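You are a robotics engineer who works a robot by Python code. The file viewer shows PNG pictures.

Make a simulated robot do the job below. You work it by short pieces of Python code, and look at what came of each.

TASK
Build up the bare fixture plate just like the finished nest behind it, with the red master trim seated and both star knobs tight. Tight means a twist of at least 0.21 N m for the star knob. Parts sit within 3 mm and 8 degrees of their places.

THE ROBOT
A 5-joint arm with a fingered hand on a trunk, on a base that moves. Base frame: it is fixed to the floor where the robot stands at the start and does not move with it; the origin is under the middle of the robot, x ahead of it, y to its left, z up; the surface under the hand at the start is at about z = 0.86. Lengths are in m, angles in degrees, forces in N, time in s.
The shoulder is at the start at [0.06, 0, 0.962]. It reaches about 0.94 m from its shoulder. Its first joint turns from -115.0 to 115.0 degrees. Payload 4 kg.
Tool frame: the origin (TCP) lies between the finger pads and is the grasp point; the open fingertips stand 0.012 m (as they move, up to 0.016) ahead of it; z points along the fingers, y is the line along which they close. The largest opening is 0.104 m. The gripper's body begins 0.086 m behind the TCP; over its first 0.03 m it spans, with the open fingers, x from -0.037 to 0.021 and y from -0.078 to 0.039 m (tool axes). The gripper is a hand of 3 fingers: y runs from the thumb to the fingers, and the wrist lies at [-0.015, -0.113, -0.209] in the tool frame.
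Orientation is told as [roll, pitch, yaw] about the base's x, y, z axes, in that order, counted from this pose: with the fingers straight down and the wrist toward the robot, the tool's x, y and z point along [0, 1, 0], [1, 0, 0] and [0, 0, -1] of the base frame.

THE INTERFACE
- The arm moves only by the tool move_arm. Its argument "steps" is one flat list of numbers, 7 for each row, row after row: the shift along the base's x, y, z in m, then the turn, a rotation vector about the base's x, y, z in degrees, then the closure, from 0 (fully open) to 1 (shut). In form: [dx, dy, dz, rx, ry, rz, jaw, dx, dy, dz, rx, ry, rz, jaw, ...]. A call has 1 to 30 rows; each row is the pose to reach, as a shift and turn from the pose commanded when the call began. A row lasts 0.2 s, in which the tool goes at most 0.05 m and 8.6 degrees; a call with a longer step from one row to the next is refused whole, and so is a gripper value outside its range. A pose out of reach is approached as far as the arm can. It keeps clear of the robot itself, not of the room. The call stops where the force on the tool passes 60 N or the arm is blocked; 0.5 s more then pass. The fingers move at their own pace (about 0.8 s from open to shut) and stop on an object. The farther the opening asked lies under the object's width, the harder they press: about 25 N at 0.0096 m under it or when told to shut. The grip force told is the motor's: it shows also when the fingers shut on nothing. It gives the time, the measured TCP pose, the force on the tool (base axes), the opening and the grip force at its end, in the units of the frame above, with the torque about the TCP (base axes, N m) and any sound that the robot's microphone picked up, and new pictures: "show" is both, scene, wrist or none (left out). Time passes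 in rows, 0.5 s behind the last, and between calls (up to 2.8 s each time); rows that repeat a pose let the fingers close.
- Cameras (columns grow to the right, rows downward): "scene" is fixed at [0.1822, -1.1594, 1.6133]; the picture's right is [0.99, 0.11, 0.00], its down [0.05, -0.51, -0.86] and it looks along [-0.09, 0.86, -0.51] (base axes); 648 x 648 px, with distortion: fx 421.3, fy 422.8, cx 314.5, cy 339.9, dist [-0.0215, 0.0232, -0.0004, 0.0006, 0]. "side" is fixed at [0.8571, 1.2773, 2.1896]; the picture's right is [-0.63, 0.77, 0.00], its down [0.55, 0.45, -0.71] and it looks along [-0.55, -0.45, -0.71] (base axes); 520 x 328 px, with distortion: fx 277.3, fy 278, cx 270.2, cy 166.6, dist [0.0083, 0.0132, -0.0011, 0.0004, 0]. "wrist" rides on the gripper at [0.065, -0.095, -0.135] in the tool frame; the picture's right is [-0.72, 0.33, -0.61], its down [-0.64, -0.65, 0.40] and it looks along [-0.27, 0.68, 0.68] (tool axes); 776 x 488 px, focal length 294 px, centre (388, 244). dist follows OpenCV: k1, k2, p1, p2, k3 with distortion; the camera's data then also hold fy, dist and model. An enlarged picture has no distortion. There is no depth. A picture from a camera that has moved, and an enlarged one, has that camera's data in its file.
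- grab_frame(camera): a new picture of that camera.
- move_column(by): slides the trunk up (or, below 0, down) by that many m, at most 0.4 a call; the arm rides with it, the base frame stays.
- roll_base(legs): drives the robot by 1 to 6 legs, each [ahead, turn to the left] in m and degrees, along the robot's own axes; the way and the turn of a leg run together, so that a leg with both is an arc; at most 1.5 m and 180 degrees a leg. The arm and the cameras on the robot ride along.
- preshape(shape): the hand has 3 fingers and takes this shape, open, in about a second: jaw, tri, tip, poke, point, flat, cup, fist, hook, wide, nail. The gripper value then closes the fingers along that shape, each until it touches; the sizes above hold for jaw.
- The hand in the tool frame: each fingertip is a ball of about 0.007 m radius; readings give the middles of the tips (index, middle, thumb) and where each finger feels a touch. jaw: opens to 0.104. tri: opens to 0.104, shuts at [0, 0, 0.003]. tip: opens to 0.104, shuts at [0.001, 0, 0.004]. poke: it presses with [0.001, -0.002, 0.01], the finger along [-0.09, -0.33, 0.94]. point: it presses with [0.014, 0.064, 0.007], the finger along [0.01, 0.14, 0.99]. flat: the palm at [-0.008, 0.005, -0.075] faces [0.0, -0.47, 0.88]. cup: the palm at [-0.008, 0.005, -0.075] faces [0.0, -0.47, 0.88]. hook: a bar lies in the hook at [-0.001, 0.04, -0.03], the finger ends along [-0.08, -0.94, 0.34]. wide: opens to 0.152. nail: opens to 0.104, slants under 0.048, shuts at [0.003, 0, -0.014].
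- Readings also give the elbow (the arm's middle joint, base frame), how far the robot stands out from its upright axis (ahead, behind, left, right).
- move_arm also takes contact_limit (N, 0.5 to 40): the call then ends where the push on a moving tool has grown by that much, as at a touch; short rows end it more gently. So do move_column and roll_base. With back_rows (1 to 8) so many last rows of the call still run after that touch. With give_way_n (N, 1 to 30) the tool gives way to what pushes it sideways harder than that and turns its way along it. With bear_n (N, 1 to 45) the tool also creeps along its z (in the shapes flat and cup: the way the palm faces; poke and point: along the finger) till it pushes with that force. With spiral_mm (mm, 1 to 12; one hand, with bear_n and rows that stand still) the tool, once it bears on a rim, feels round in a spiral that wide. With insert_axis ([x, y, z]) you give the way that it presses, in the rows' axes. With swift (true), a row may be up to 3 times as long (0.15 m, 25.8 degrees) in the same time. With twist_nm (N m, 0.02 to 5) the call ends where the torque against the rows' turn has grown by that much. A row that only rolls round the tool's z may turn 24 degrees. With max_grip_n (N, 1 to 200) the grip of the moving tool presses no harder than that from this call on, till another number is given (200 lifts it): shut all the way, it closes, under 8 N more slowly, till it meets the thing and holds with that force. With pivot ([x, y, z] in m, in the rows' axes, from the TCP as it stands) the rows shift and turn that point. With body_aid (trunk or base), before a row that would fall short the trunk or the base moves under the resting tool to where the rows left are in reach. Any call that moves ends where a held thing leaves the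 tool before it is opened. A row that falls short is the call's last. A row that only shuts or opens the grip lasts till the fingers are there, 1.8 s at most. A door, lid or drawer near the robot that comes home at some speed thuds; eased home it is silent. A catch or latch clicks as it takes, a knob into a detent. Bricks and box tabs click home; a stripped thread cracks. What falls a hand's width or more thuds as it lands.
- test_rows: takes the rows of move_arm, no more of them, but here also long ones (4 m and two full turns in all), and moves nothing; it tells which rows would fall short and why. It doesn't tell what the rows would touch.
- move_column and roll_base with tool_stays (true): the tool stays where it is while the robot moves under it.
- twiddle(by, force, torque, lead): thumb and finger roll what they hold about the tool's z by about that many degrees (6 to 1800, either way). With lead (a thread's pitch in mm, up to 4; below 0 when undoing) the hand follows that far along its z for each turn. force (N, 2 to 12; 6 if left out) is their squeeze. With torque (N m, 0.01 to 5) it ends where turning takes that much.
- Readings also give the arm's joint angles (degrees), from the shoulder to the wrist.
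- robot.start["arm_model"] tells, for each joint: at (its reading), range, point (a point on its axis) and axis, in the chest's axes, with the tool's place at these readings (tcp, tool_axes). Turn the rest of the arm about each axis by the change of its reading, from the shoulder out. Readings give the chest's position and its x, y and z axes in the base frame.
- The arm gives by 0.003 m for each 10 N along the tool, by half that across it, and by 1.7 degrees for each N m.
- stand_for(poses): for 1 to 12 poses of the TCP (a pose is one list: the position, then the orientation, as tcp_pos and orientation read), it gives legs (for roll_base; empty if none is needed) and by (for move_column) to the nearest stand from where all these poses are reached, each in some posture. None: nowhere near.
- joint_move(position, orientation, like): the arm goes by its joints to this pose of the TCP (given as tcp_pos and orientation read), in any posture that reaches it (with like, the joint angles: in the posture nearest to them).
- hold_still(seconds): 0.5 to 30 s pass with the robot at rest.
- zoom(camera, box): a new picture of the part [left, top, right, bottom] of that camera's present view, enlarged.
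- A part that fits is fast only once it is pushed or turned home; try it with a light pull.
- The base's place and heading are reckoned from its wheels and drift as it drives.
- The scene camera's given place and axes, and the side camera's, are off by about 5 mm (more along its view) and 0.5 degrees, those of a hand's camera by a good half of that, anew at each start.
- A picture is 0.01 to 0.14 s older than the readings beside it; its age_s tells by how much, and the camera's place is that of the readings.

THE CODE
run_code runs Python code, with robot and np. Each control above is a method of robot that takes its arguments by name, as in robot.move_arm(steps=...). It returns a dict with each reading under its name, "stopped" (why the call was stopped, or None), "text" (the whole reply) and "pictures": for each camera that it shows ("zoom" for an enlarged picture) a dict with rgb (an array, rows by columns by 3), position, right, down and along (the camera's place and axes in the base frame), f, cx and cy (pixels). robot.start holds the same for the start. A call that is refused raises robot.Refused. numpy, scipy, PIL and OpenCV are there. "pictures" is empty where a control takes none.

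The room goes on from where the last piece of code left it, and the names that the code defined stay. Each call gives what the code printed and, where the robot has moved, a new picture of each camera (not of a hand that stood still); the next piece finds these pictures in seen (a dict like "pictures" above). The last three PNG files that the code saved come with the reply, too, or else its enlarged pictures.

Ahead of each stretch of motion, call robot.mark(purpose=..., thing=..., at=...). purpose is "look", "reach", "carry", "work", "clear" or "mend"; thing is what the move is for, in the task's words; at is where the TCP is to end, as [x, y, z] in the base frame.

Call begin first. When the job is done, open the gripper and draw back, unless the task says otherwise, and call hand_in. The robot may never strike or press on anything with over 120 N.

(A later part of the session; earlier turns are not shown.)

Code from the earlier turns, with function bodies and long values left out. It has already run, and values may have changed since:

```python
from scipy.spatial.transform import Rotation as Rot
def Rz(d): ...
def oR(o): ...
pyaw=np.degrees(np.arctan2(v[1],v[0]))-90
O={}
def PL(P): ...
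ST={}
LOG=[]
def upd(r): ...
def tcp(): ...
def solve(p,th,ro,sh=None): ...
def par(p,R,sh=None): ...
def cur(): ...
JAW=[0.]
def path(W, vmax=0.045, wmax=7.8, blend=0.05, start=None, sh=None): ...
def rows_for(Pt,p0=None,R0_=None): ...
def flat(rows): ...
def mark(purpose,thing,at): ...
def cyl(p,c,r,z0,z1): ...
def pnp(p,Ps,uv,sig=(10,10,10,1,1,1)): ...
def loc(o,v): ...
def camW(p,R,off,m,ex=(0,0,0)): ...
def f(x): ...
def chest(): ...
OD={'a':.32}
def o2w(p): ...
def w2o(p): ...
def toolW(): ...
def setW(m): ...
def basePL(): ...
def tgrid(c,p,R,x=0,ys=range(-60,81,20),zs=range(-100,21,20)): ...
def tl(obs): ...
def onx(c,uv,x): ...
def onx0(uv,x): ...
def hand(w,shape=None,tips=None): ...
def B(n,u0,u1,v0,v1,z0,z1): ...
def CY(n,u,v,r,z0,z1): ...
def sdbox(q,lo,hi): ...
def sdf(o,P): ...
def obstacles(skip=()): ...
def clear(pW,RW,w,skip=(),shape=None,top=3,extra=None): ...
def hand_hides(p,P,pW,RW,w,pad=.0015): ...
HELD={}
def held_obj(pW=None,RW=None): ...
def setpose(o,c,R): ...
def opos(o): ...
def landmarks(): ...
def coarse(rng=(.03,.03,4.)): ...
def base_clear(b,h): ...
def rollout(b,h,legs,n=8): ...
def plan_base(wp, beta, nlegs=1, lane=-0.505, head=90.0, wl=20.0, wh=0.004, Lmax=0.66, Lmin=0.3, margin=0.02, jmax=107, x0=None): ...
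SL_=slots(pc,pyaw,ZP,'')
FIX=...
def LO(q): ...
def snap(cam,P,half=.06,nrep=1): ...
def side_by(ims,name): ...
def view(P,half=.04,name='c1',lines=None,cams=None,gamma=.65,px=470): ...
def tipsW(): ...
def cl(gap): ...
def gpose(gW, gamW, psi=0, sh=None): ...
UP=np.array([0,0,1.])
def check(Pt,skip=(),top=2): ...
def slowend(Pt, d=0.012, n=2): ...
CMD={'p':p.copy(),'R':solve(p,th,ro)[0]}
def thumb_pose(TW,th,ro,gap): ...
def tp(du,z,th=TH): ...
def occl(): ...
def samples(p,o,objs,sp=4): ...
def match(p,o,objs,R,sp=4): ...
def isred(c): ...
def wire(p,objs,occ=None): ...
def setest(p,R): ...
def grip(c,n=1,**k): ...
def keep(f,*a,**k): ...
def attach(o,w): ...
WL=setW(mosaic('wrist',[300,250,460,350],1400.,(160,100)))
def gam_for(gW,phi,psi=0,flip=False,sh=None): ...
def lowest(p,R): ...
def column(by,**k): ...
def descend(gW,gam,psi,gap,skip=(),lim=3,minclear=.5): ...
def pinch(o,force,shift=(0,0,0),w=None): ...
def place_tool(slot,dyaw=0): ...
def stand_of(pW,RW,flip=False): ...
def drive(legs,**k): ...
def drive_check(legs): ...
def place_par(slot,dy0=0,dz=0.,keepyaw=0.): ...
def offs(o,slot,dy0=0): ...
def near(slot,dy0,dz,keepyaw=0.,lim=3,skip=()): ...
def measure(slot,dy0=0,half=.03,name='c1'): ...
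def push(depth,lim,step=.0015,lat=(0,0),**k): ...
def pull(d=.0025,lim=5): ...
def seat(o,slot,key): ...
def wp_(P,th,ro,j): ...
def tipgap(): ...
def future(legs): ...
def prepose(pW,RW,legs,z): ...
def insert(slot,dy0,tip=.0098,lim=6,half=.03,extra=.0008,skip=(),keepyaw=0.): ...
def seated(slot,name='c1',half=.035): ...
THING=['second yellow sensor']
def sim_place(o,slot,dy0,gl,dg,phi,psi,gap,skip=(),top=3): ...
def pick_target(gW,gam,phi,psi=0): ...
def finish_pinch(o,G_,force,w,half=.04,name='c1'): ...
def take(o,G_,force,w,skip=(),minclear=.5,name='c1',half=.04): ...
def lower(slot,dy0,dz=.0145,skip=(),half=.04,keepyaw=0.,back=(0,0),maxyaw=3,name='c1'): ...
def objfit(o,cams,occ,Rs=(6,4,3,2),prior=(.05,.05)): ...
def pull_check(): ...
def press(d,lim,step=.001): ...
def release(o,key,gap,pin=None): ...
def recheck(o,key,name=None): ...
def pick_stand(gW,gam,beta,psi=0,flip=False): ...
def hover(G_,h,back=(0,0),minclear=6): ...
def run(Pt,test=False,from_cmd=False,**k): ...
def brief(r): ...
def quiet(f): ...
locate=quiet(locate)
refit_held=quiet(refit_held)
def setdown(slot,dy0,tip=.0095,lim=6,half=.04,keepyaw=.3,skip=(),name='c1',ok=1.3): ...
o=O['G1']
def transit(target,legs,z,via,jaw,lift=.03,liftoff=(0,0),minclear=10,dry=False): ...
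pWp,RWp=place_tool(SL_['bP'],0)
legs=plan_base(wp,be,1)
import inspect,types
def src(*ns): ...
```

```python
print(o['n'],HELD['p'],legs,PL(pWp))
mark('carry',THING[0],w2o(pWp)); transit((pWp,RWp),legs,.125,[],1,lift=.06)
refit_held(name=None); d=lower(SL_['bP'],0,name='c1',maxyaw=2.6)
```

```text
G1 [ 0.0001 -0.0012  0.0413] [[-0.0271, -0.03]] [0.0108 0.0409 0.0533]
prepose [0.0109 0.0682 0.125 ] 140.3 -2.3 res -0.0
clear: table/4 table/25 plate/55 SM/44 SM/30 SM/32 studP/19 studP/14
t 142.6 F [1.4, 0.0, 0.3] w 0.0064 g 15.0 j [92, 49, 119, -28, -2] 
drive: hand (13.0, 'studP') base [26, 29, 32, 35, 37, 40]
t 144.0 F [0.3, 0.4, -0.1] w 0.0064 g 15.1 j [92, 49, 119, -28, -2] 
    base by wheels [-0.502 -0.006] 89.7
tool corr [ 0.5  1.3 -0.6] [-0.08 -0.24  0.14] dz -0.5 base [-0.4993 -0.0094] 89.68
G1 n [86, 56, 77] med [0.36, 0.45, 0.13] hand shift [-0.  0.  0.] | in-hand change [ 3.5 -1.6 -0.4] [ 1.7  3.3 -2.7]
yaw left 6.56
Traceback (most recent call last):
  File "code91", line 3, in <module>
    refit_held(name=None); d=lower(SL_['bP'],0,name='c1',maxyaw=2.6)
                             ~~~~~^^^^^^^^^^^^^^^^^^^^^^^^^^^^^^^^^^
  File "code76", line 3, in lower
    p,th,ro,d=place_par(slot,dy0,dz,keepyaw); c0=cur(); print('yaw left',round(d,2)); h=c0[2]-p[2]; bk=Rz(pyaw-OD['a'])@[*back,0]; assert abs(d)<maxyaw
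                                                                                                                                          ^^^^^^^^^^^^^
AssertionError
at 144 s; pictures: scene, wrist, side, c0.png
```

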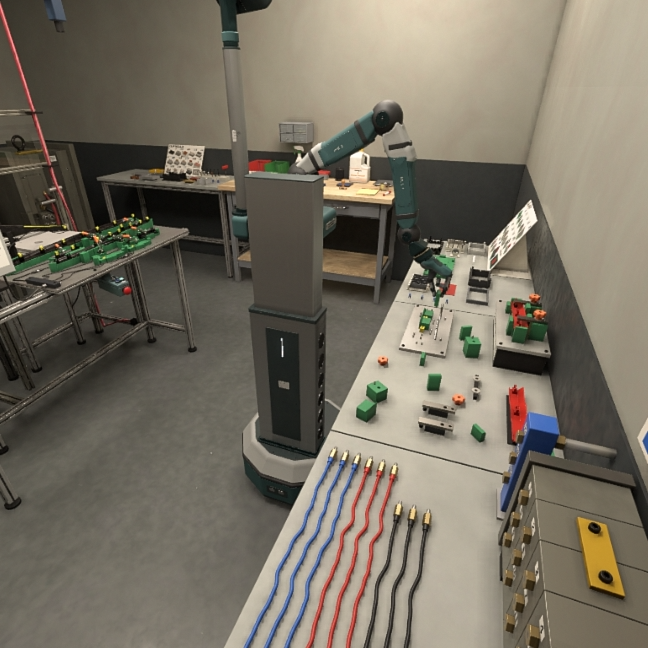

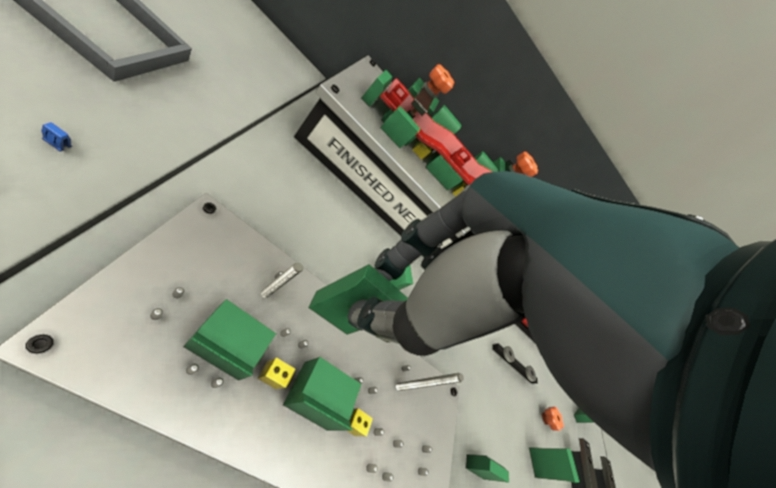

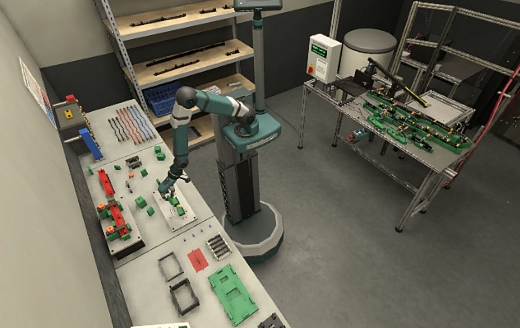

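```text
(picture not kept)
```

```python
cams=refit_held(name='c1',half=.045); offs(o,SL_['bP']); print(((tipsW()-opos(o))@oR(o)*1e3).round(1)[[0,2]]); print(ST['fingertips'])
pWp,RWp=place_tool(SL_['bP'],0); print(stand_of(pWp,RWp)); print(place_par(SL_['bP'],0,.0145))
lg=plan_base(*stand_of(pWp,RWp),1)
```

```text
G1 n [102, 64, 185] med [0.21, 0.54, 0.18] hand shift [ 0.1 -0.   0.1] | in-hand change [ 4.6 -0.3 -0.4] [ 0.   1.4 -0.8]
off slot mm [-0.5  6.5 72. ] yaw 3.5 lean u,v [ 1.9 -4.6]
[[-11.3  -2.2  36.3]
 [ 12.   -1.4  38.1]]
[[0.0076, 0.011, 0.0051], [-0.0086, -0.0027, -0.0586], [0.0047, -0.012, 0.0017]]
(array([-0.118 ,  0.0522,  0.2533]), np.float64(-11.372407638630307))
(array([0.4763, 0.2273, 0.929 ]), np.float64(138.0609802610759), np.float64(-8.886955222827934), 8.663427011906357)
no base plan
at 144 s; pictures: c1.png
```

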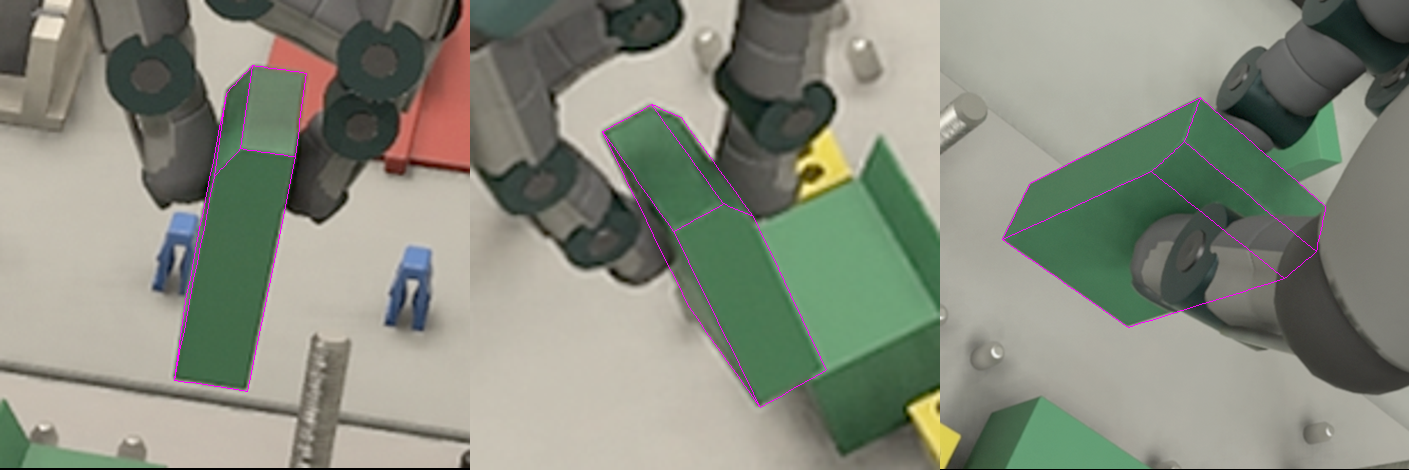

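```python
for l in LOG[-14:]: print(l['time_s'],l['fingertips'],l['grasp_force'],l['wrist_force'],l['ft_torque'],l['joint angles'][-1])
print(LOG[-1]['text'])
```

```text
122.9 [[0.0, 0.0211, 0.0049], [-0.0079, -0.0035, -0.0587], [-0.0001, -0.023, 0.0035]] 14.6 [-0.1, 0.3, -0.6] [-0.01, -0.01, 0.0] -18.9
126.2 [[0.0, 0.0211, 0.0049], [-0.0079, -0.0035, -0.0587], [0.002, -0.0222, 0.0034]] 14.8 [0.3, 0.1, -1.5] [0.0, -0.04, -0.02] -19.0
127.8 [[0.0, 0.0211, 0.0049], [-0.0079, -0.0035, -0.0587], [0.0013, -0.0232, 0.0033]] 15.5 [-0.5, -0.4, -0.3] [-0.02, 0.0, -0.02] -19.7
128.7 [[0.0, 0.0211, 0.0049], [-0.0079, -0.0035, -0.0587], [0.0013, -0.0232, 0.0033]] 14.7 [0.6, 0.9, -1.2] [0.0, 0.02, 0.0] -19.3
130.6 [[0.0, 0.0211, 0.0049], [-0.0079, -0.0035, -0.0587], [0.0013, -0.0232, 0.0033]] 15.0 [0.1, 1.3, 1.9] [-0.01, 0.0, -0.01] -19.3
132.0 [[-0.0004, 0.0296, 0.0041], [-0.0086, -0.0043, -0.0489], [-0.0007, -0.0297, 0.0032]] 0.1 [-0.7, -0.7, 0.7] [-0.01, -0.01, 0.0] -19.4
133.3 [[-0.0004, 0.0296, 0.0041], [-0.0092, -0.0035, -0.047], [-0.0007, -0.0297, 0.0032]] 0.1 [0.1, 0.3, -0.2] [-0.01, -0.02, 0.0] -19.4
134.6 [[0.0004, 0.0239, 0.004], [-0.0091, -0.004, -0.0482], [0.0002, -0.0264, 0.0035]] 0.0 [-0.2, 0.1, -0.3] [0.02, 0.0, 0.02] -1.1
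135.8 [[0.0004, 0.0239, 0.004], [-0.0091, -0.004, -0.0482], [0.0002, -0.0264, 0.0035]] 0.0 [-0.2, -0.9, 0.4] [0.04, 0.0, -0.01] -1.2
137.0 [[0.0004, 0.0239, 0.004], [-0.0091, -0.004, -0.0482], [-0.0004, -0.0247, 0.0028]] 0.0 [-0.1, -0.1, -0.1] [0.02, 0.0, 0.01] -1.3
138.6 [[0.0004, 0.0239, 0.004], [-0.0091, -0.004, -0.0482], [-0.0004, -0.0247, 0.0028]] 0.0 [-1.4, -0.1, -0.9] [0.02, -0.01, -0.03] -1.8
140.6 [[0.0006, 0.011, 0.003], [-0.0097, -0.0034, -0.0552], [0.0001, -0.0124, 0.0025]] 14.5 [0.5, -0.2, -0.1] [-0.01, 0.01, 0.01] -1.8
142.6 [[0.0076, 0.011, 0.0051], [-0.0086, -0.0027, -0.0586], [0.004, -0.0117, 0.0035]] 15.0 [1.4, 0.0, 0.3] [0.01, 0.04, -0.04] -2.2
144.0 [[0.0076, 0.011, 0.0051], [-0.0086, -0.0027, -0.0586], [0.0047, -0.012, 0.0017]] 15.1 [0.3, 0.4, -0.1] [0.0, 0.0, 0.03] -2.1
time_s: 144.0
tcp_pos: [0.4802, 0.2294, 0.9857]
orientation: [-1.4, -2.8, -16.7]
wrist_force: [0.3, 0.4, -0.1]
ft_torque: [0.0, 0.0, 0.03]
gripper_width: 0.0064
grasp_force: 15.1
shape: tip
fingertips: [[0.0076, 0.011, 0.0051], [-0.0086, -0.0027, -0.0586], [0.0047, -0.012, 0.0017]]
touch: [[0.0065, 0.0069, 0.0048], -, [0.0049, -0.0076, 0.0041]]
joint angles: [92.5, 49.4, 0.0, 119.0, 0.0, -28.1, -2.1]
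elbow: [0.2557, 0.2874, 1.5283]
trunk travel left (down, up): [-0.85, 0.14]
robot x, y, heading: [-0.0277, 0.3174, 74.4]
stands out: [0.286, 0.286, 0.326, 0.552]
chest position: [-0.028, 0.3208, 1.3375]
chest axes: [[0.2738, 0.9618, -0.0007], [-0.9618, 0.2738, 0.0001], [0.0003, 0.0007, 1.0]]
at 144 s; pictures: none, as the robot has not moved
```

```python
b0,h0=basePL(); print(b0,h0)
for u_ in(-.50,-.505,-.51,-.52): print(u_,[round(base_clear(np.array([u_,v_]),90)*1e3) for v_ in np.arange(-.02,.2,.02)])
for h_ in(90,92,94,96): print(h_,[round(base_clear(np.array([-.503,v_]),h_)*1e3) for v_ in np.arange(-.02,.2,.02)])
for mg in(.015,.01): lg=plan_base(*stand_of(pWp,RWp),1,margin=mg,jmax=110,wh=.001)
lg=plan_base(*stand_of(pWp,RWp),2,margin=.015,jmax=110,wh=.001)
```

```text
[-0.4993 -0.0094] 89.68325693309095
-0.5 [47, 35, 22, 22, 22, 22, 22, 22, 22, 22, 22]
-0.505 [51, 39, 27, 27, 27, 27, 27, 27, 27, 27, 27]
-0.51 [55, 42, 32, 32, 32, 32, 32, 32, 32, 32, 32]
-0.52 [63, 50, 42, 42, 42, 42, 42, 42, 42, 42, 42]
90 [49, 37, 25, 25, 25, 25, 25, 25, 25, 25, 25]
92 [46, 33, 29, 28, 28, 27, 26, 25, 25, 24, 23]
94 [42, 34, 32, 31, 30, 28, 27, 25, 24, 23, 21]
96 [40, 38, 35, 33, 31, 29, 27, 25, 23, 21, 19]
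legs [[0.0787, 1.49]] end [-0.5    0.069] 91.2 wrist r 0.391 clear 0.022 cost 0.08
legs [[0.0762, -10.02]] end [-0.492  0.066] 79.7 wrist r 0.371 clear 0.01 cost 0.15
legs [[0.0388, 1.44], [0.04, -0.08]] end [-0.5    0.069] 91.0 wrist r 0.391 clear 0.023 cost 0.08
at 144 s; pictures: none, as the robot has not moved
```

```python
legs=[[0.0787,1.49]]; assert drive_check(legs)>8
mark('carry',THING[0],w2o(pWp)); r=drive(legs); locate(True,Rs=(16,8,4,2)); refit_held(name=None); refit_held(name=None); print(ST['fingertips'])
p,th,ro,d=place_par(SL_['bP'],0,.0145); print(d,PL(o2w(p)),PL(toolW()[0]))
def lower2(slot,dy0,dz=.0145,skip=(),half=.04,keepyaw=0.,back=(0,0),maxyaw=3,name='c1',up=.02):
    p,th,ro,d=place_par(slot,dy0,dz,keepyaw); c0=cur(); print('yaw left',round(d,2)); h=c0[2]-p[2]; bk=Rz(pyaw-OD['a'])@[*back,0]; assert abs(d)<maxyaw
    far=np.linalg.norm((c0[:3]-p)[:2])>.025
    Pt=path([wp_(p+UP*(h-.003 if far else min(h*.65,.06))+bk,th,ro,JAW[0]),wp_(p+UP*.012+bk,th,ro,JAW[0])],vmax=.028,blend=.02); Pt=np.r_[Pt,[wp_(p+UP*z+bk*s,th,ro,JAW[0]) for z,s in((.007,.65),(.003,.25),(0,0))]]
    m,b=check(Pt,skip); assert not b and m>1; r=run(Pt); print(ST['fingertips']); measure(slot,dy0,half,None); refit_held(half=half,name=name); return offs(HELD['o'],slot,dy0)
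d=lower2(SL_['bP'],0,maxyaw=2.6)
```

```text
drive: hand (12.7, 'studP') base [32, 23, 22, 23, 23, 23]
t 145.1 F [-0.4, -0.2, -0.2] w 0.0064 g 14.6 j [92, 49, 119, -28, -2] 
    base by wheels [-0.5    0.063] 91.2
tool corr [-0.4  1.3  0.1] [ 0.06 -0.46 -0.15] dz -0.4 base [-0.4993  0.0647] 91.19
G1 n [88, 64, 184] med [0.38, 0.39, 0.16] hand shift [-0.1  0.   0. ] | in-hand change [0.1 0.2 0.2] [-0.1  0.2  0.1]
G1 n [88, 64, 184] med [0.37, 0.38, 0.17] hand shift [-0.  0.  0.] | in-hand change [-0.   0.   0.1] [ 0.  0. -0.]
[[0.0076, 0.011, 0.0051], [-0.0086, -0.0027, -0.0586], [0.0047, -0.012, 0.0017]]
0.6961599440636086 [0.0108 0.0361 0.0681] [0.0104 0.1268 0.1244]
yaw left 0.7
clear: studP/23 studP/12 studP/12 studP/21 SM/10 SM/3 SM/3 SL/3 SL/3
t 147.2 F [0.3, 0.2, 0.0] w 0.0064 g 14.7 j [102, 60, 114, -35, -9] 
[[0.0076, 0.011, 0.0051], [-0.0086, -0.0027, -0.0586], [0.0047, -0.012, 0.0017]]
tool corr [-2.3  0.9 -0.1] [-0.02 -0.19  0.11] dz -0.4 base [-0.5007  0.0668] 91.27
G1 n [91, 63, 183] med [0.6, 0.34, 0.21] hand shift [0.3 0.  0.2] | in-hand change [ 0.  -0.1  0.1] [ 0.3 -0.1  0.1]
off slot mm [-1.8  0.9 14.6] yaw 0.4 lean u,v [ 0.2 -0. ]
G1 n [95, 64, 183] med [0.55, 0.35, 0.2] hand shift [0.2 0.  0.2] | in-hand change [ 0.1 -0.1 -0.3] [-0.1 -0.   0.1]
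off slot mm [-1.6  1.  15. ] yaw 0.4 lean u,v [0.1 0. ]
at 147 s; pictures: scene, wrist, side, c0.png, c1.png
```

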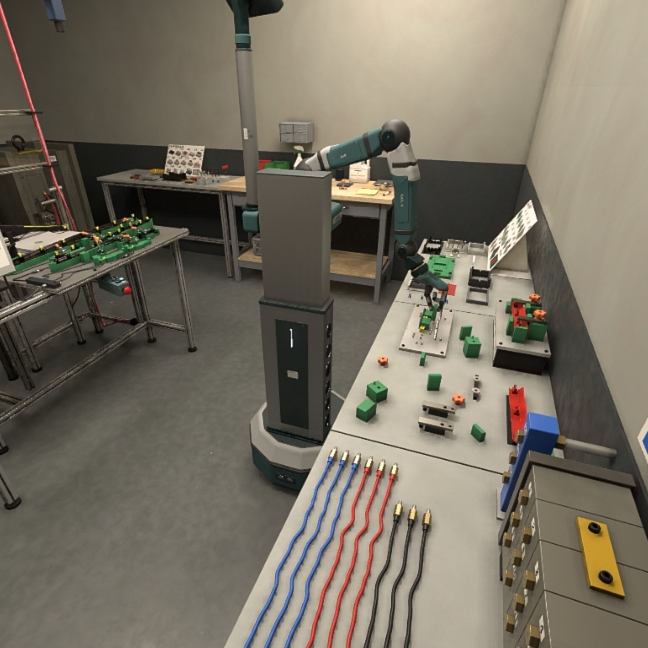

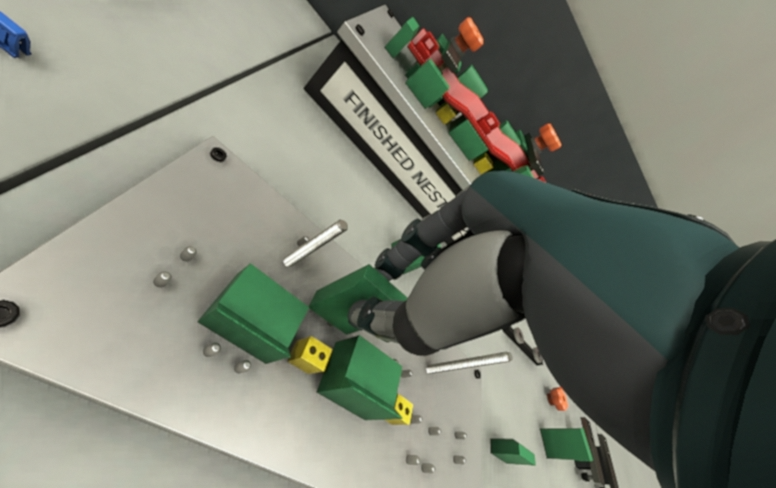

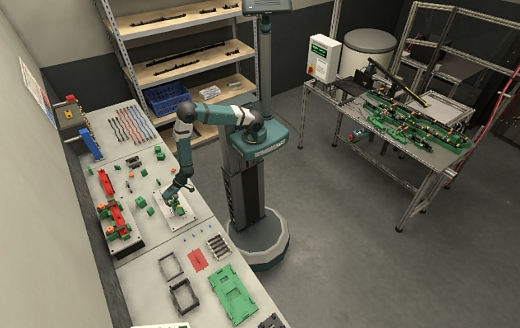

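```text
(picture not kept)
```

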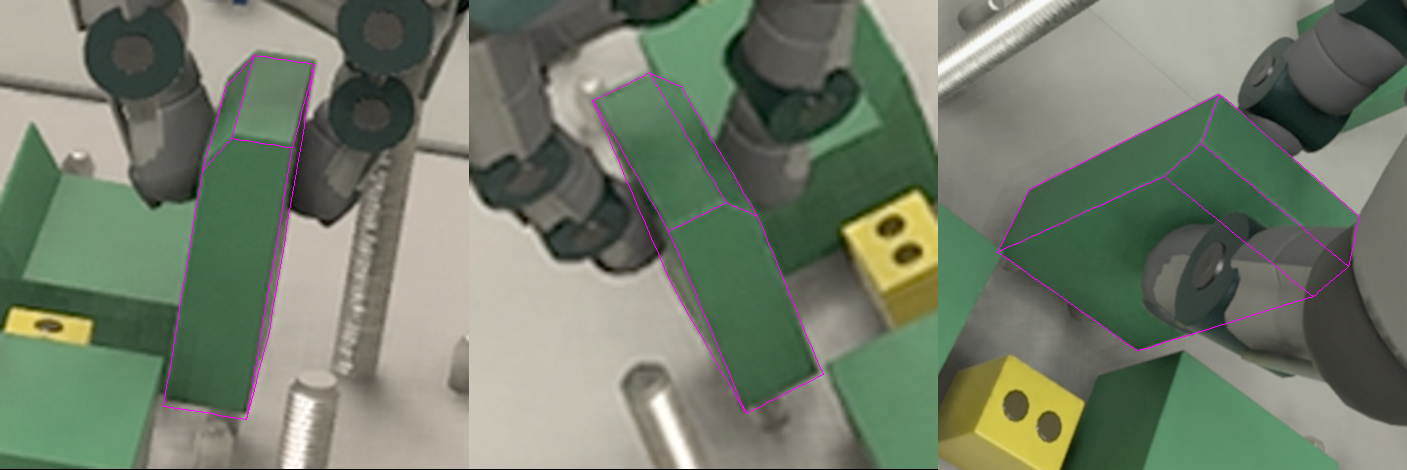

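```python
ok=setdown(SL_['bP'],0); print(ok)
```

```text
clear: SL/3 SM/3
yaw left 0.2
t 148.1 F [0.2, -0.4, -0.3] w 0.0064 g 15.0 j [102, 60, 113, -35, -9] 
tool corr [-0.5  0.5  0.5] [-0.03 -0.09  0.11] dz 0.5 base [-0.5009  0.0664] 91.38
G1 n [97, 63, 179] med [0.26, 0.4, 0.2] hand shift [0.2 0.  0.2] | in-hand change [-0.  -0.1  0. ] [ 0.1 -0.1 -0. ]
off slot mm [-0.2  0.5 10.3] yaw 0.3 lean u,v [0.2 0. ]
t 149.8 F [-0.5, 0.8, 0.6] w 0.0077 g 14.9 j [102, 61, 112, -35, -9] STOP stopped in row 6: the force on the tool changed by as much as was aske
tool corr [-1.2 -2.1 -1.2] [-0.01 -0.06 -0.08] dz -0.5 base [-0.5021  0.0651] 91.31
G1 n [89, 66, 169] med [0.37, 0.37, 0.23] hand shift [ 0.  -0.1  0. ] | in-hand change [-1.   0.6 -0.4] [-2.8  1.3  2.9]
off slot mm [ 0.4 -0.1  6.7] yaw -2.1 lean u,v [-3.1 -1.2]
False
at 150 s; pictures: scene, wrist, side, c0.png, c1.png
```

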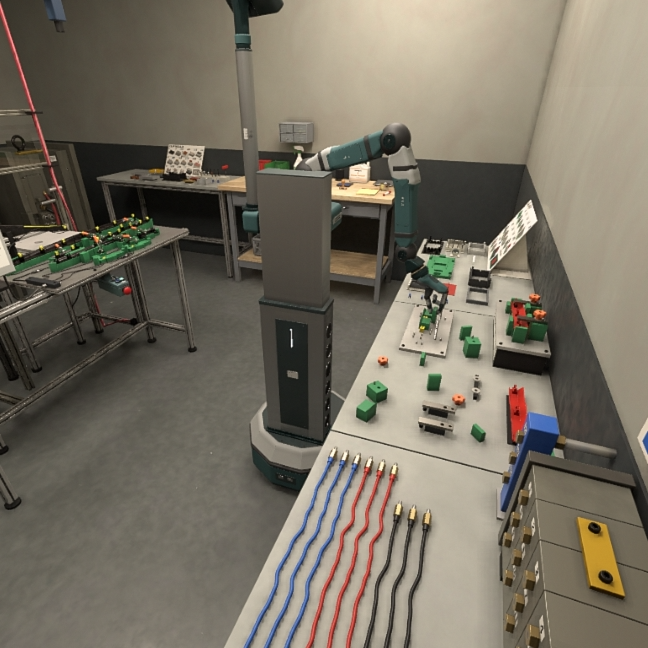

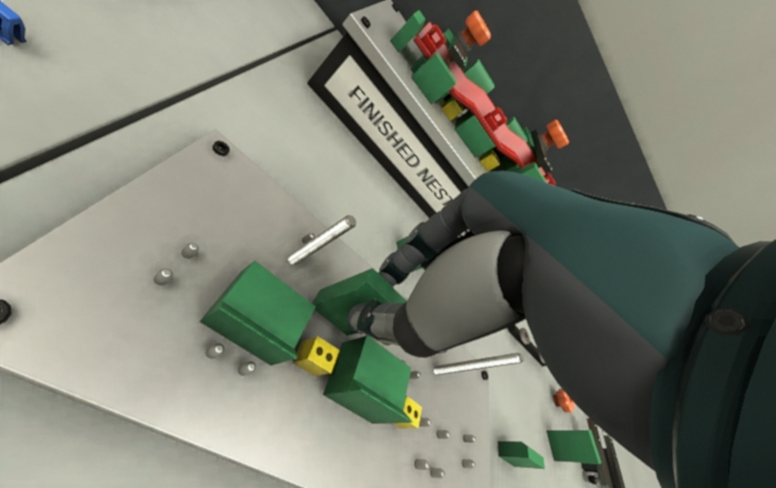

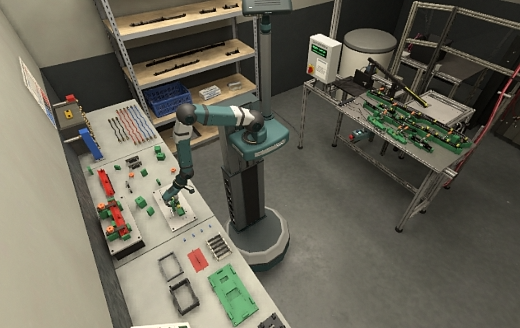

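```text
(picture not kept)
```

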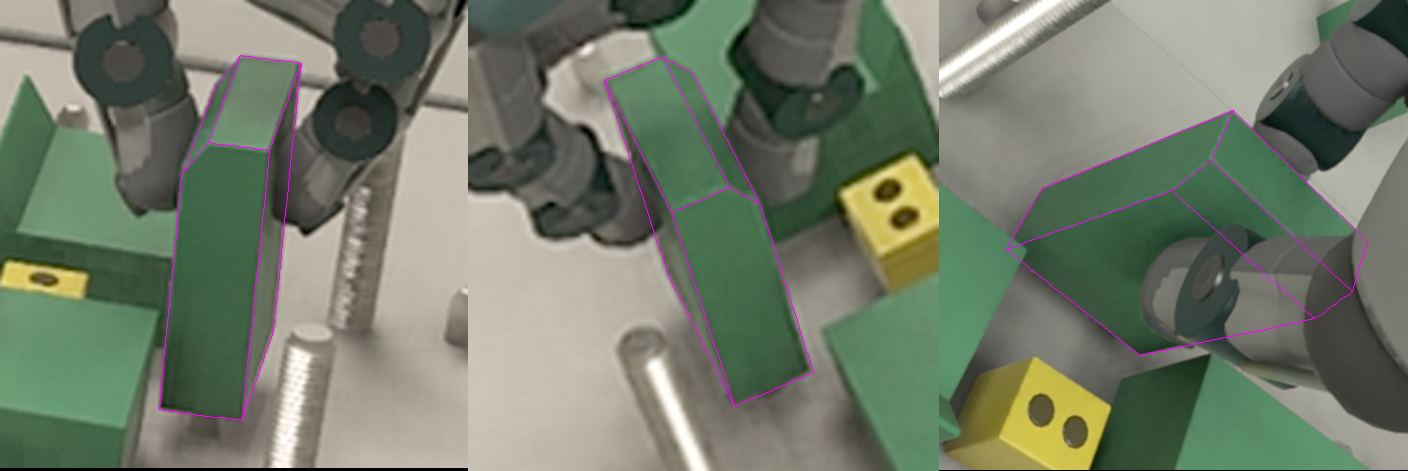

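```python
for k,v in FIX.items():
    if k.startswith('pin'): print(k,(PL([v['x'],v['y'],v['z']])*1e3).round(1),v.get('r'),v.get('h'))
print(LOG[-1]['text']); print(LOG[-2]['tcp_pos'])
c=opos(SL_['bP'])+UP*.008
pins=[v for k,v in FIX.items() if k.startswith('pin_bP')]
cams=[snap('scene',c,.025,3),snap('side',c,.025,3),WL]
view(c,.022,'c1',None,cams=cams,gamma=.5)
view(c,.022,'c2',lambda c_:wire(c_,[o])+sum([cyl(c_,[v['x'],v['y'],v['z']],v['r'],v['z'],v['z']+v['h']) for v in pins],[]),cams=cams,gamma=.5)
```

```text
pin_eP0 [-24.5 127.5  11. ] 0.003 0.0085
pin_eP1 [ -6.4 127.3  11. ] 0.003 0.0085
pin_fP1 [-40.9  88.8  11. ] 0.003 0.0085
pin_fP0 [-41.  71.  11.] 0.003 0.0085
pin_bP1 [11.6 48.9 11. ] 0.003 0.0085
pin_bP0 [11.7 31.2 11. ] 0.003 0.0085
pin_bN1 [ 11.7 -30.9  11. ] 0.003 0.0085
pin_bN0 [ 11.6 -48.7  11. ] 0.003 0.0085
pin_sN1 [-15.4 -67.9  11. ] 0.003 0.0085
pin_sN0 [-15.3 -91.8  11. ] 0.003 0.0085
pin_fN1 [-40.8 -70.7  11. ] 0.003 0.0085
pin_fN0 [-40.8 -88.6  11. ] 0.003 0.0085
pin_eN0 [ -24.3 -127.5   11. ] 0.003 0.0085
pin_eN1 [  -6.3 -127.8   11. ] 0.003 0.0085
pin_cP [49.7 79.8 11. ] 0.003 0.0085
pin_cN [ 49.6 -79.8  11. ] 0.003 0.0085
time_s: 149.8
tcp_pos: [0.4787, 0.2272, 0.9209]
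orientation: [-6.1, -4.6, -19.2]
wrist_force: [-0.5, 0.8, 0.6]
ft_torque: [-0.01, 0.0, 0.02]
gripper_width: 0.0077
grasp_force: 14.9
shape: tip
fingertips: [[0.0028, 0.0099, 0.004], [-0.0086, -0.0027, -0.0586], [0.0039, -0.0132, 0.003]]
touch: [[0.0041, 0.0061, 0.0041], -, [0.0042, -0.0084, 0.0034]]
joint angles: [102.1, 61.1, 0.0, 112.4, 0.0, -35.4, -9.1]
elbow: [0.2893, 0.3114, 1.4688]
joints allow a turn about the tool's z of: [0.0, 0.0]
trunk travel left (down, up): [-0.85, 0.14]
robot x, y, heading: [-0.0114, 0.3922, 75.5]
stands out: [0.286, 0.286, 0.326, 0.549]
chest position: [-0.0077, 0.393, 1.3363]
chest axes: [[0.2482, 0.9687, -0.0001], [-0.9687, 0.2482, -0.0001], [0.0, 0.0001, 1.0]]
stopped in row 6: the force on the tool changed by as much as was asked; the commanded pose now lies on the row's line, as far along as the tool got
[0.4781, 0.2248, 0.9244]
at 150 s; pictures: c1.png, c2.png
```

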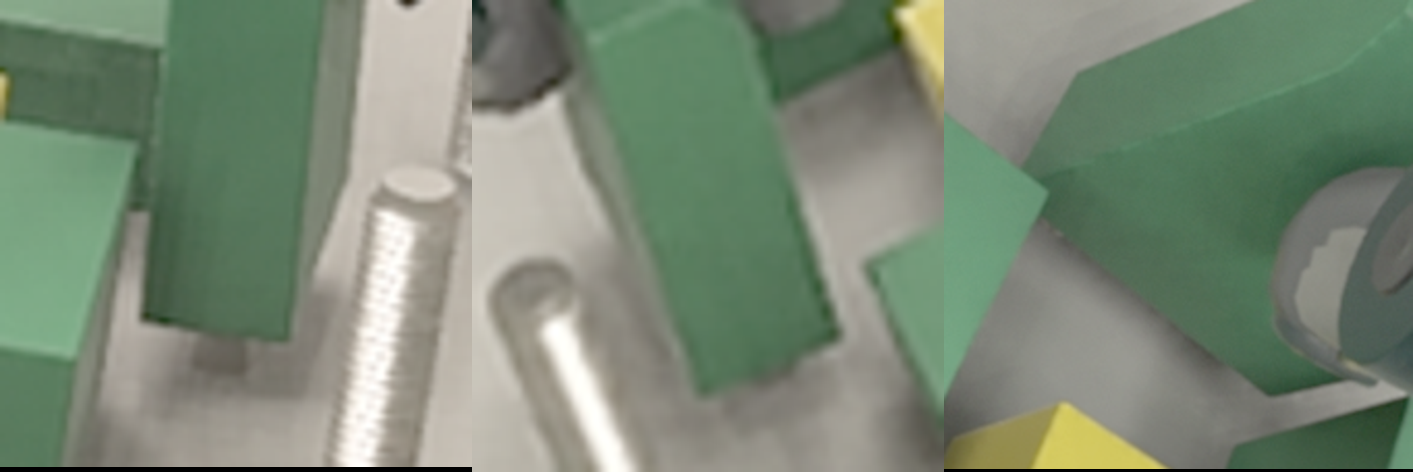

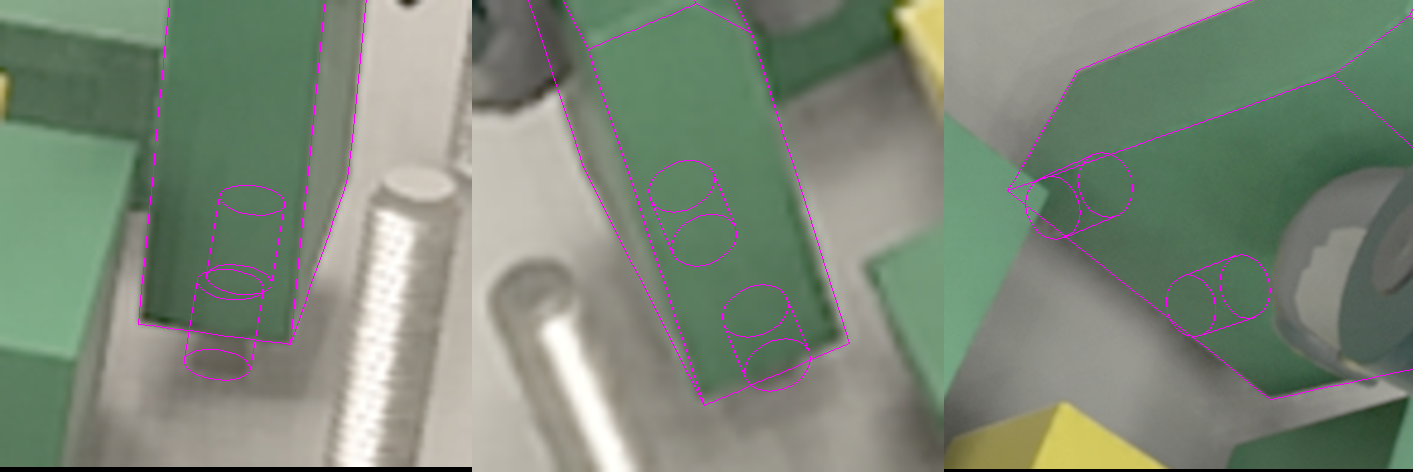

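```python
def rel(rows,**k):
    # rows: (du,dv,dz) in plate axes (m) from the commanded pose, orientation follows the arm's azimuth
    c0=cur(); p0,R0_=tcp(); R0s=solve(c0[:3],c0[3],c0[4])[0]; st=[]
    for w in rows:
        d=Rz(pyaw-OD['a'])@np.array(w[:3],float); R=solve(c0[:3]+d,c0[3]+(w[4] if len(w)>4 else 0),c0[4]+(w[5] if len(w)>5 else 0))[0]
        st+=[*d,*np.degrees(Rot.from_matrix(R@R0s.T).as_rotvec()),w[3] if len(w)>3 and w[3] is not None else JAW[0]]
    r=upd(robot.move_arm(steps=[round(float(v),5) for v in st],**k)); JAW[0]=st[-1]; brief(r); CMD.clear(); return r
mark('work',THING[0],tcp()[0]-UP*.007)
r=rel([(.0012,.0005,0),(.0022,.0009,-.0005)]+[(.0022,.0009,-z) for z in(.002,.0035,.005,.0065,.008,.0085)],contact_limit=7)
d=measure(SL_['bP'],0,.04,'c1')
```

```text
t 151.8 F [-0.8, 2.3, 1.1] w 0.0069 g 14.7 j [102, 62, 111, -36, -9] 
tool corr [-0.9  0.2  0.3] [ 0.05 -0.08 -0.  ] dz -0.3 base [-0.5027  0.0661] 91.31
G1 n [91, 67, 156] med [0.27, 0.36, 0.19] hand shift [0.1 0.  0. ] | in-hand change [-1.4 -2.2 -0.4] [ 4.7 -0.4 -1.2]
off slot mm [ 0.4 -0.2  0.2] yaw -1.4 lean u,v [ 1.7 -1.1]
at 152 s; pictures: scene, wrist, side, c0.png, c1.png
```

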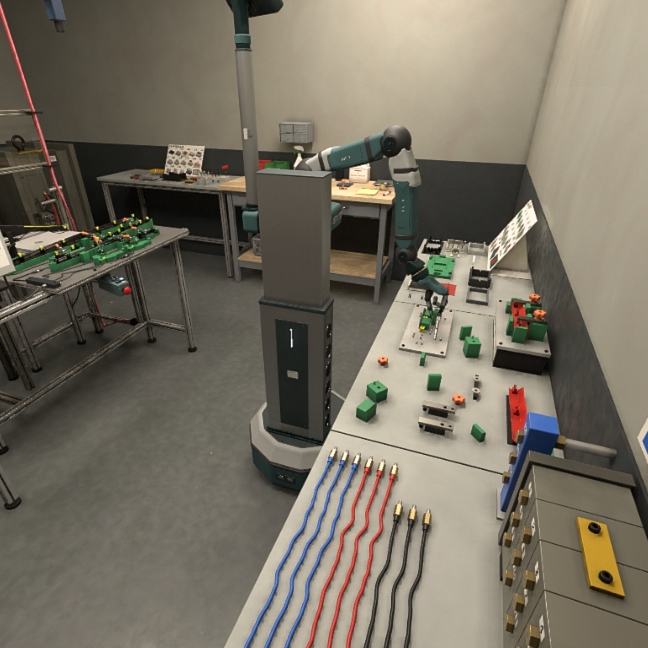

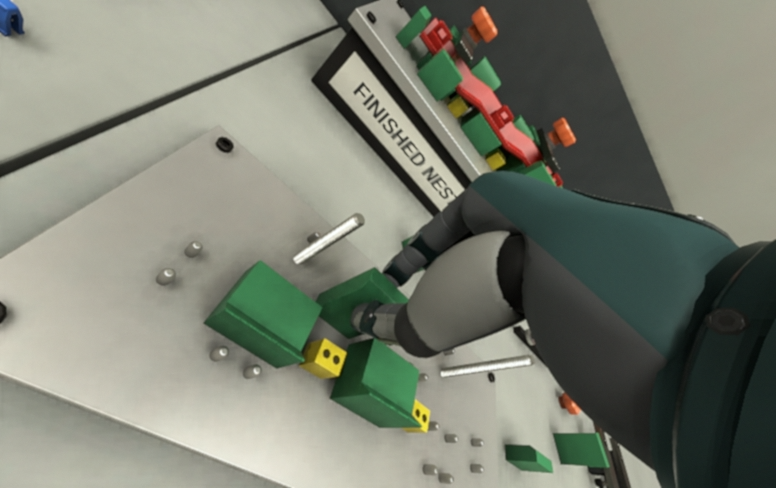

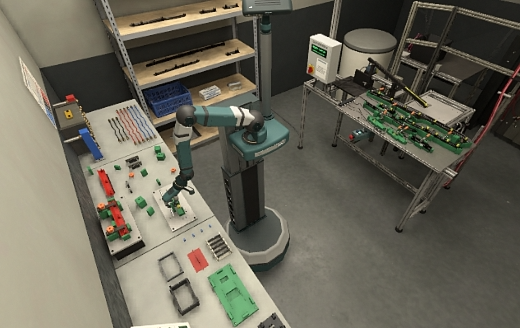

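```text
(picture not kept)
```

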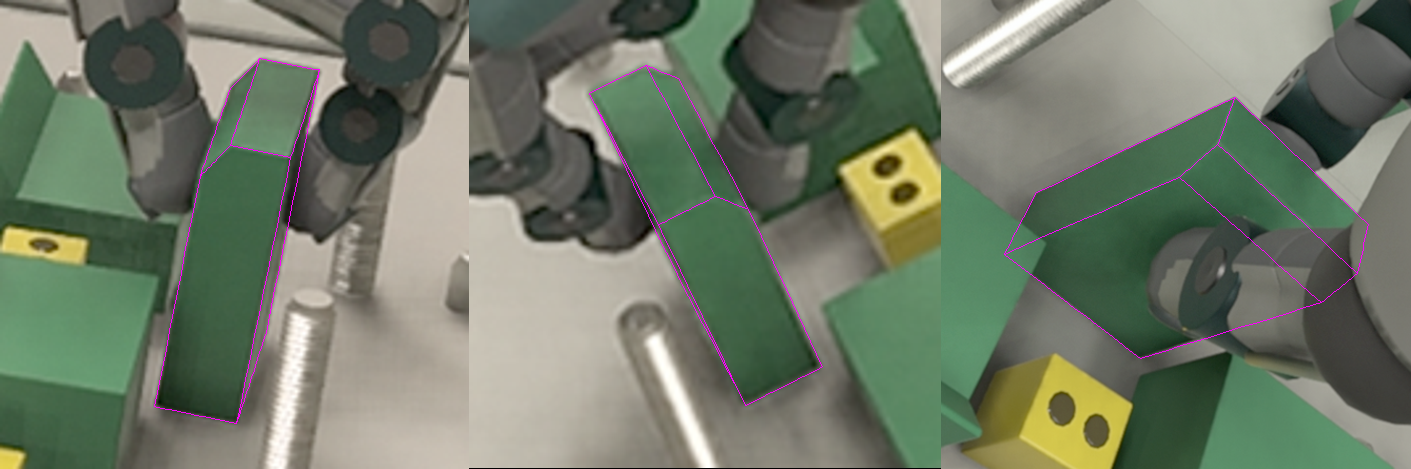

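```python
release(o,'bP',.026); locate(False,Rs=(10,5,3,2)); recheck(o,'bP')
o=O['SH']
for phi in(14,18,22,26,-18,-22):
    for vy in(0,-.005,-.009):
        gl=np.array([0,vy*np.sign(phi),.025]); print(phi,vy,[sim_place(o,SL_['sN'],0,gl,0,phi,0,g,top=2) for g in(.035,.043)])
```

```text
t 153.3 F [0.6, -0.6, 0.6] w 0.0264 g 0.0 j [102, 62, 111, -36, -9] 
tool corr [0.1 1.3 0.4] [ 0.06 -0.04  0.01] dz 0.2 base [-0.502   0.0662] 91.32
G1 n [90, 64, 169] med [0.31, 0.41, 0.31] hand shift [ 0.1 -0.   0. ]
off slot mm [ 0.6 -0.5 -0.4] yaw 0.2 lean u,v [-0.1  0.3]
14 0 [[(-2.6, 'studN', 10), (11.4, 'pin_fN1', 41)], [(-4.0, 'studN', 9), (11.6, 'pin_fN0', 40)]]
14 -0.005 [[(0.2, 'studN', 10), (10.5, 'pin_fN0', 41)], [(-0.8, 'studN', 9), (10.6, 'pin_fN0', 40)]]
14 -0.009 [[(3.3, 'studN', 10), (10.5, 'pin_fN0', 41)], [(2.5, 'studN', 9), (10.5, 'pin_fN0', 40)]]
18 0 [[(-1.3, 'studN', 10), (11.4, 'pin_fN1', 41)], [(-2.5, 'studN', 9), (11.6, 'pin_fN0', 40)]]
18 -0.005 [[(2.2, 'studN', 10), (10.5, 'pin_fN0', 41)], [(1.4, 'studN', 9), (10.6, 'pin_fN0', 40)]]
18 -0.009 [[(5.6, 'studN', 10), (10.5, 'pin_fN0', 41)], [(4.8, 'studN', 8), (10.5, 'pin_fN0', 40)]]
22 0 [[(0.5, 'studN', 10), (11.5, 'pin_fN0', 41)], [(-0.5, 'studN', 9), (11.6, 'pin_fN0', 40)]]
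22 -0.005 [[(4.4, 'studN', 9), (10.5, 'pin_fN0', 41)], [(3.1, 'studN', 6), (10.6, 'pin_fN0', 40)]]
22 -0.009 [[(7.6, 'studN', 8), (10.5, 'pin_fN0', 41)], [(6.1, 'studN', 4), (10.5, 'pin_fN0', 40)]]
26 0 [[(2.4, 'studN', 9), (11.5, 'pin_fN0', 41)], [(0.9, 'studN', 7), (11.6, 'pin_fN0', 40)]]
26 -0.005 [[(6.0, 'studN', 7), (10.5, 'pin_fN0', 41)], [(4.1, 'studN', 4), (10.6, 'pin_fN0', 40)]]
26 -0.009 [[(8.9, 'studN', 5), (10.5, 'pin_fN0', 41)], [(6.8, 'studN', 4), (10.5, 'pin_fN0', 40)]]
-18 0 [[(1.1, 'studN', 31), (11.2, 'pin_fN1', 41)], [(1.1, 'studN', 30), (11.4, 'pin_fN1', 40)]]
-18 -0.005 [[(2.2, 'studN', 31), (10.3, 'pin_fN1', 41)], [(2.2, 'studN', 30), (10.4, 'pin_fN1', 40)]]
-18 -0.009 [[(4.2, 'studN', 31), (10.3, 'pin_fN1', 41)], [(4.2, 'studN', 30), (10.3, 'pin_fN1', 40)]]
-22 0 [[(1.5, 'studN', 31), (11.2, 'pin_fN1', 41)], [(1.5, 'studN', 30), (11.3, 'pin_fN1', 40)]]
-22 -0.005 [[(3.5, 'studN', 31), (10.3, 'pin_fN1', 41)], [(3.5, 'studN', 30), (10.4, 'pin_fN1', 40)]]
-22 -0.009 [[(5.9, 'studN', 31), (10.3, 'pin_fN1', 41)], [(5.9, 'studN', 30), (10.3, 'pin_fN1', 40)]]
at 153 s; pictures: scene, wrist, side, c0.png
```

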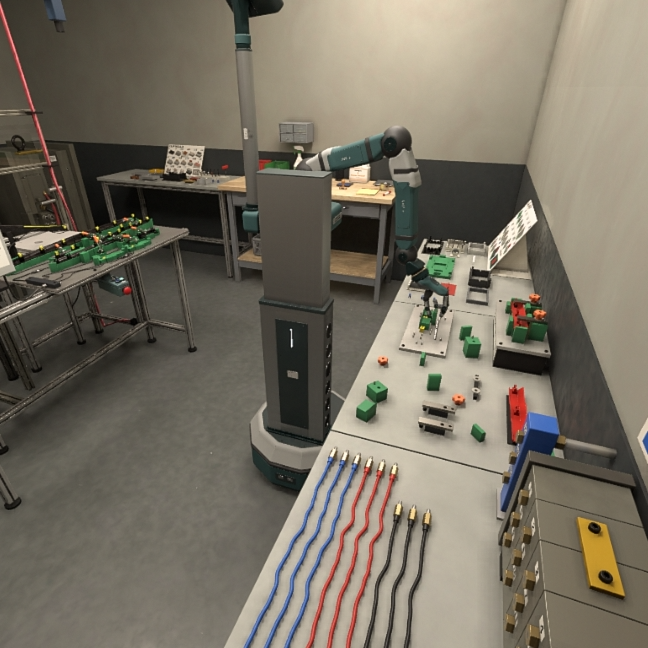

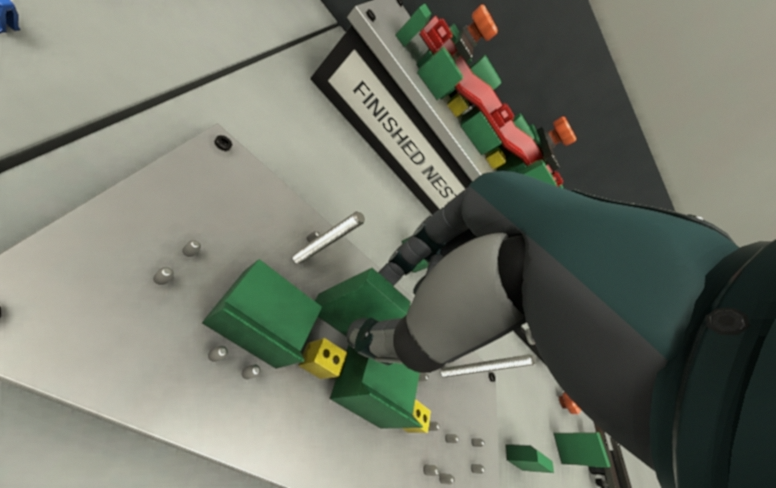

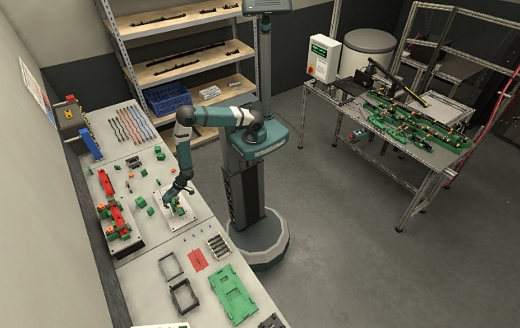

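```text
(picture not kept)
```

```python
for phi in(18,22):
  for psi in(0,-4,-8):
    for vy in(-.003,-.006):
        gl=np.array([0,vy,.025]); print(phi,psi,vy,[sim_place(o,SL_['sN'],0,gl,0,phi,psi,g,top=1) for g in(.035,.043)])
gl=np.array([0,-.005,.024]); G_=dict(g=loc(o,gl),gam=o['yaw'],psi=-4,gap=.052)
tg=pick_target(G_['g'],G_['gam'],22,-4); print(stand_of(*tg,True)); print(clear(*tg,G_['gap'],skip=(),top=4))
legs=plan_base(*stand_of(*tg,True),1,margin=.018); p,R=future(legs)(*tg); th,ro,res=par(p,R); print(th,ro,res,solve(p,th,ro)[1:], solve(p+UP*.1,th,ro)[1:])
```

```text
18 0 -0.003 [[(0.7, 'studN', 10)], [(-0.3, 'studN', 9)]]
18 0 -0.006 [[(3.0, 'studN', 10)], [(2.2, 'studN', 9)]]
18 -4 -0.003 [[(2.8, 'studN', 10)], [(1.6, 'studN', 9)]]
18 -4 -0.006 [[(4.8, 'studN', 10)], [(3.8, 'studN', 8)]]
18 -8 -0.003 [[(5.2, 'studN', 10)], [(3.9, 'studN', 8)]]
18 -8 -0.006 [[(7.0, 'studN', 10)], [(5.5, 'studN', 5)]]
22 0 -0.003 [[(2.8, 'studN', 10)], [(1.7, 'studN', 7)]]
22 0 -0.006 [[(5.2, 'studN', 9)], [(3.9, 'studN', 6)]]
22 -4 -0.003 [[(4.6, 'studN', 10)], [(3.2, 'studN', 6)]]
22 -4 -0.006 [[(6.7, 'studN', 8)], [(5.0, 'studN', 5)]]
22 -8 -0.003 [[(6.6, 'studN', 9)], [(4.6, 'studN', 4)]]
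22 -8 -0.006 [[(7.1, 'pin_fN0', 41)], [(6.0, 'studN', 4)]]
(array([ 0.0577, -0.476 ,  0.2071]), np.float64(4.879278707537765))
[(8.1, 'SH', 0), (14.7, 'table', 40), (26.8, 'CL', 25), (84.1, 'bar2', 50)]
legs [[-0.65, -2.94]] end [-0.504 -0.584] 88.4 wrist r 0.562 clear 0.025 cost 0.65
225.8333037731861 -148.605225738137 -0.0011374543003122178 (array([  83.5019,   81.8584,   65.9771,   77.9978, -148.6052]), np.float64(0.6228880330619319), np.float64(-7.873045152383851)) (array([  83.5019,   66.8545,   77.9532,   81.0256, -148.6052]), np.float64(0.5866374604524655), np.float64(-7.873045152383851))
at 153 s; pictures: none, as the robot has not moved
```

```python
def plan_transit(target,legs,z,via,jaw,lift=.03,liftoff=(0,0),wmax=7.8,lf=0.):
    p,th,ro=prepose(*target,legs,z); c0=cur(); lo=Rz(pyaw-OD['a'])@[*liftoff,0]; s0=np.r_[c0[:3]+UP*(.004 if lift else 0),c0[3:],JAW[0]]
    W=[wp_(c0[:3]+UP*lift+lo,c0[3]+(th-c0[3])*lf,c0[4]+(ro-c0[4])*lf,JAW[0])] if lift else []
    for q,s in via: W.append(wp_(LO(q),c0[3]+(th-c0[3])*s,c0[4]+(ro-c0[4])*s,JAW[0]+(jaw-JAW[0])*min(1,s*1.5)))
    Pt=path(W+[wp_(p,th,ro,jaw)],blend=.05,start=s0,wmax=wmax); Pt=np.r_[[s0],Pt] if lift else Pt; m,b=check(Pt); print(len(Pt),'rows'); return Pt,m,b
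Pt,m,b=plan_transit(tg,legs,.115,[((-.04,.07,.14),.45)],cl(G_['gap']),lift=.05)
print(robot.test_rows(steps=flat(rows_for(Pt[:30])))['text'])
```

```text
prepose [-0.0945  0.1507  0.115 ] 225.8 -148.6 res -0.0
clear: G1/4 G1/12 G1/32 G1/33 G1/35 studP/35 studP/37 studP/40 studP/44 studP/49 studP/55 G1/62 G1/68 SL/72 SL/72 SL/73 SL/75 SL/79 SL/83 SL/89 SL/90 SL/86 SL/83 SL/80 SL/79 SL/79 SL/79
27 rows
every row is in reach
fingertips at the last pose, as now bent (base frame): [[0.391, 0.375, 0.974], [0.429, 0.384, 1.018], [0.425, 0.353, 0.972]]
at 153 s; pictures: scene, wrist, side
```

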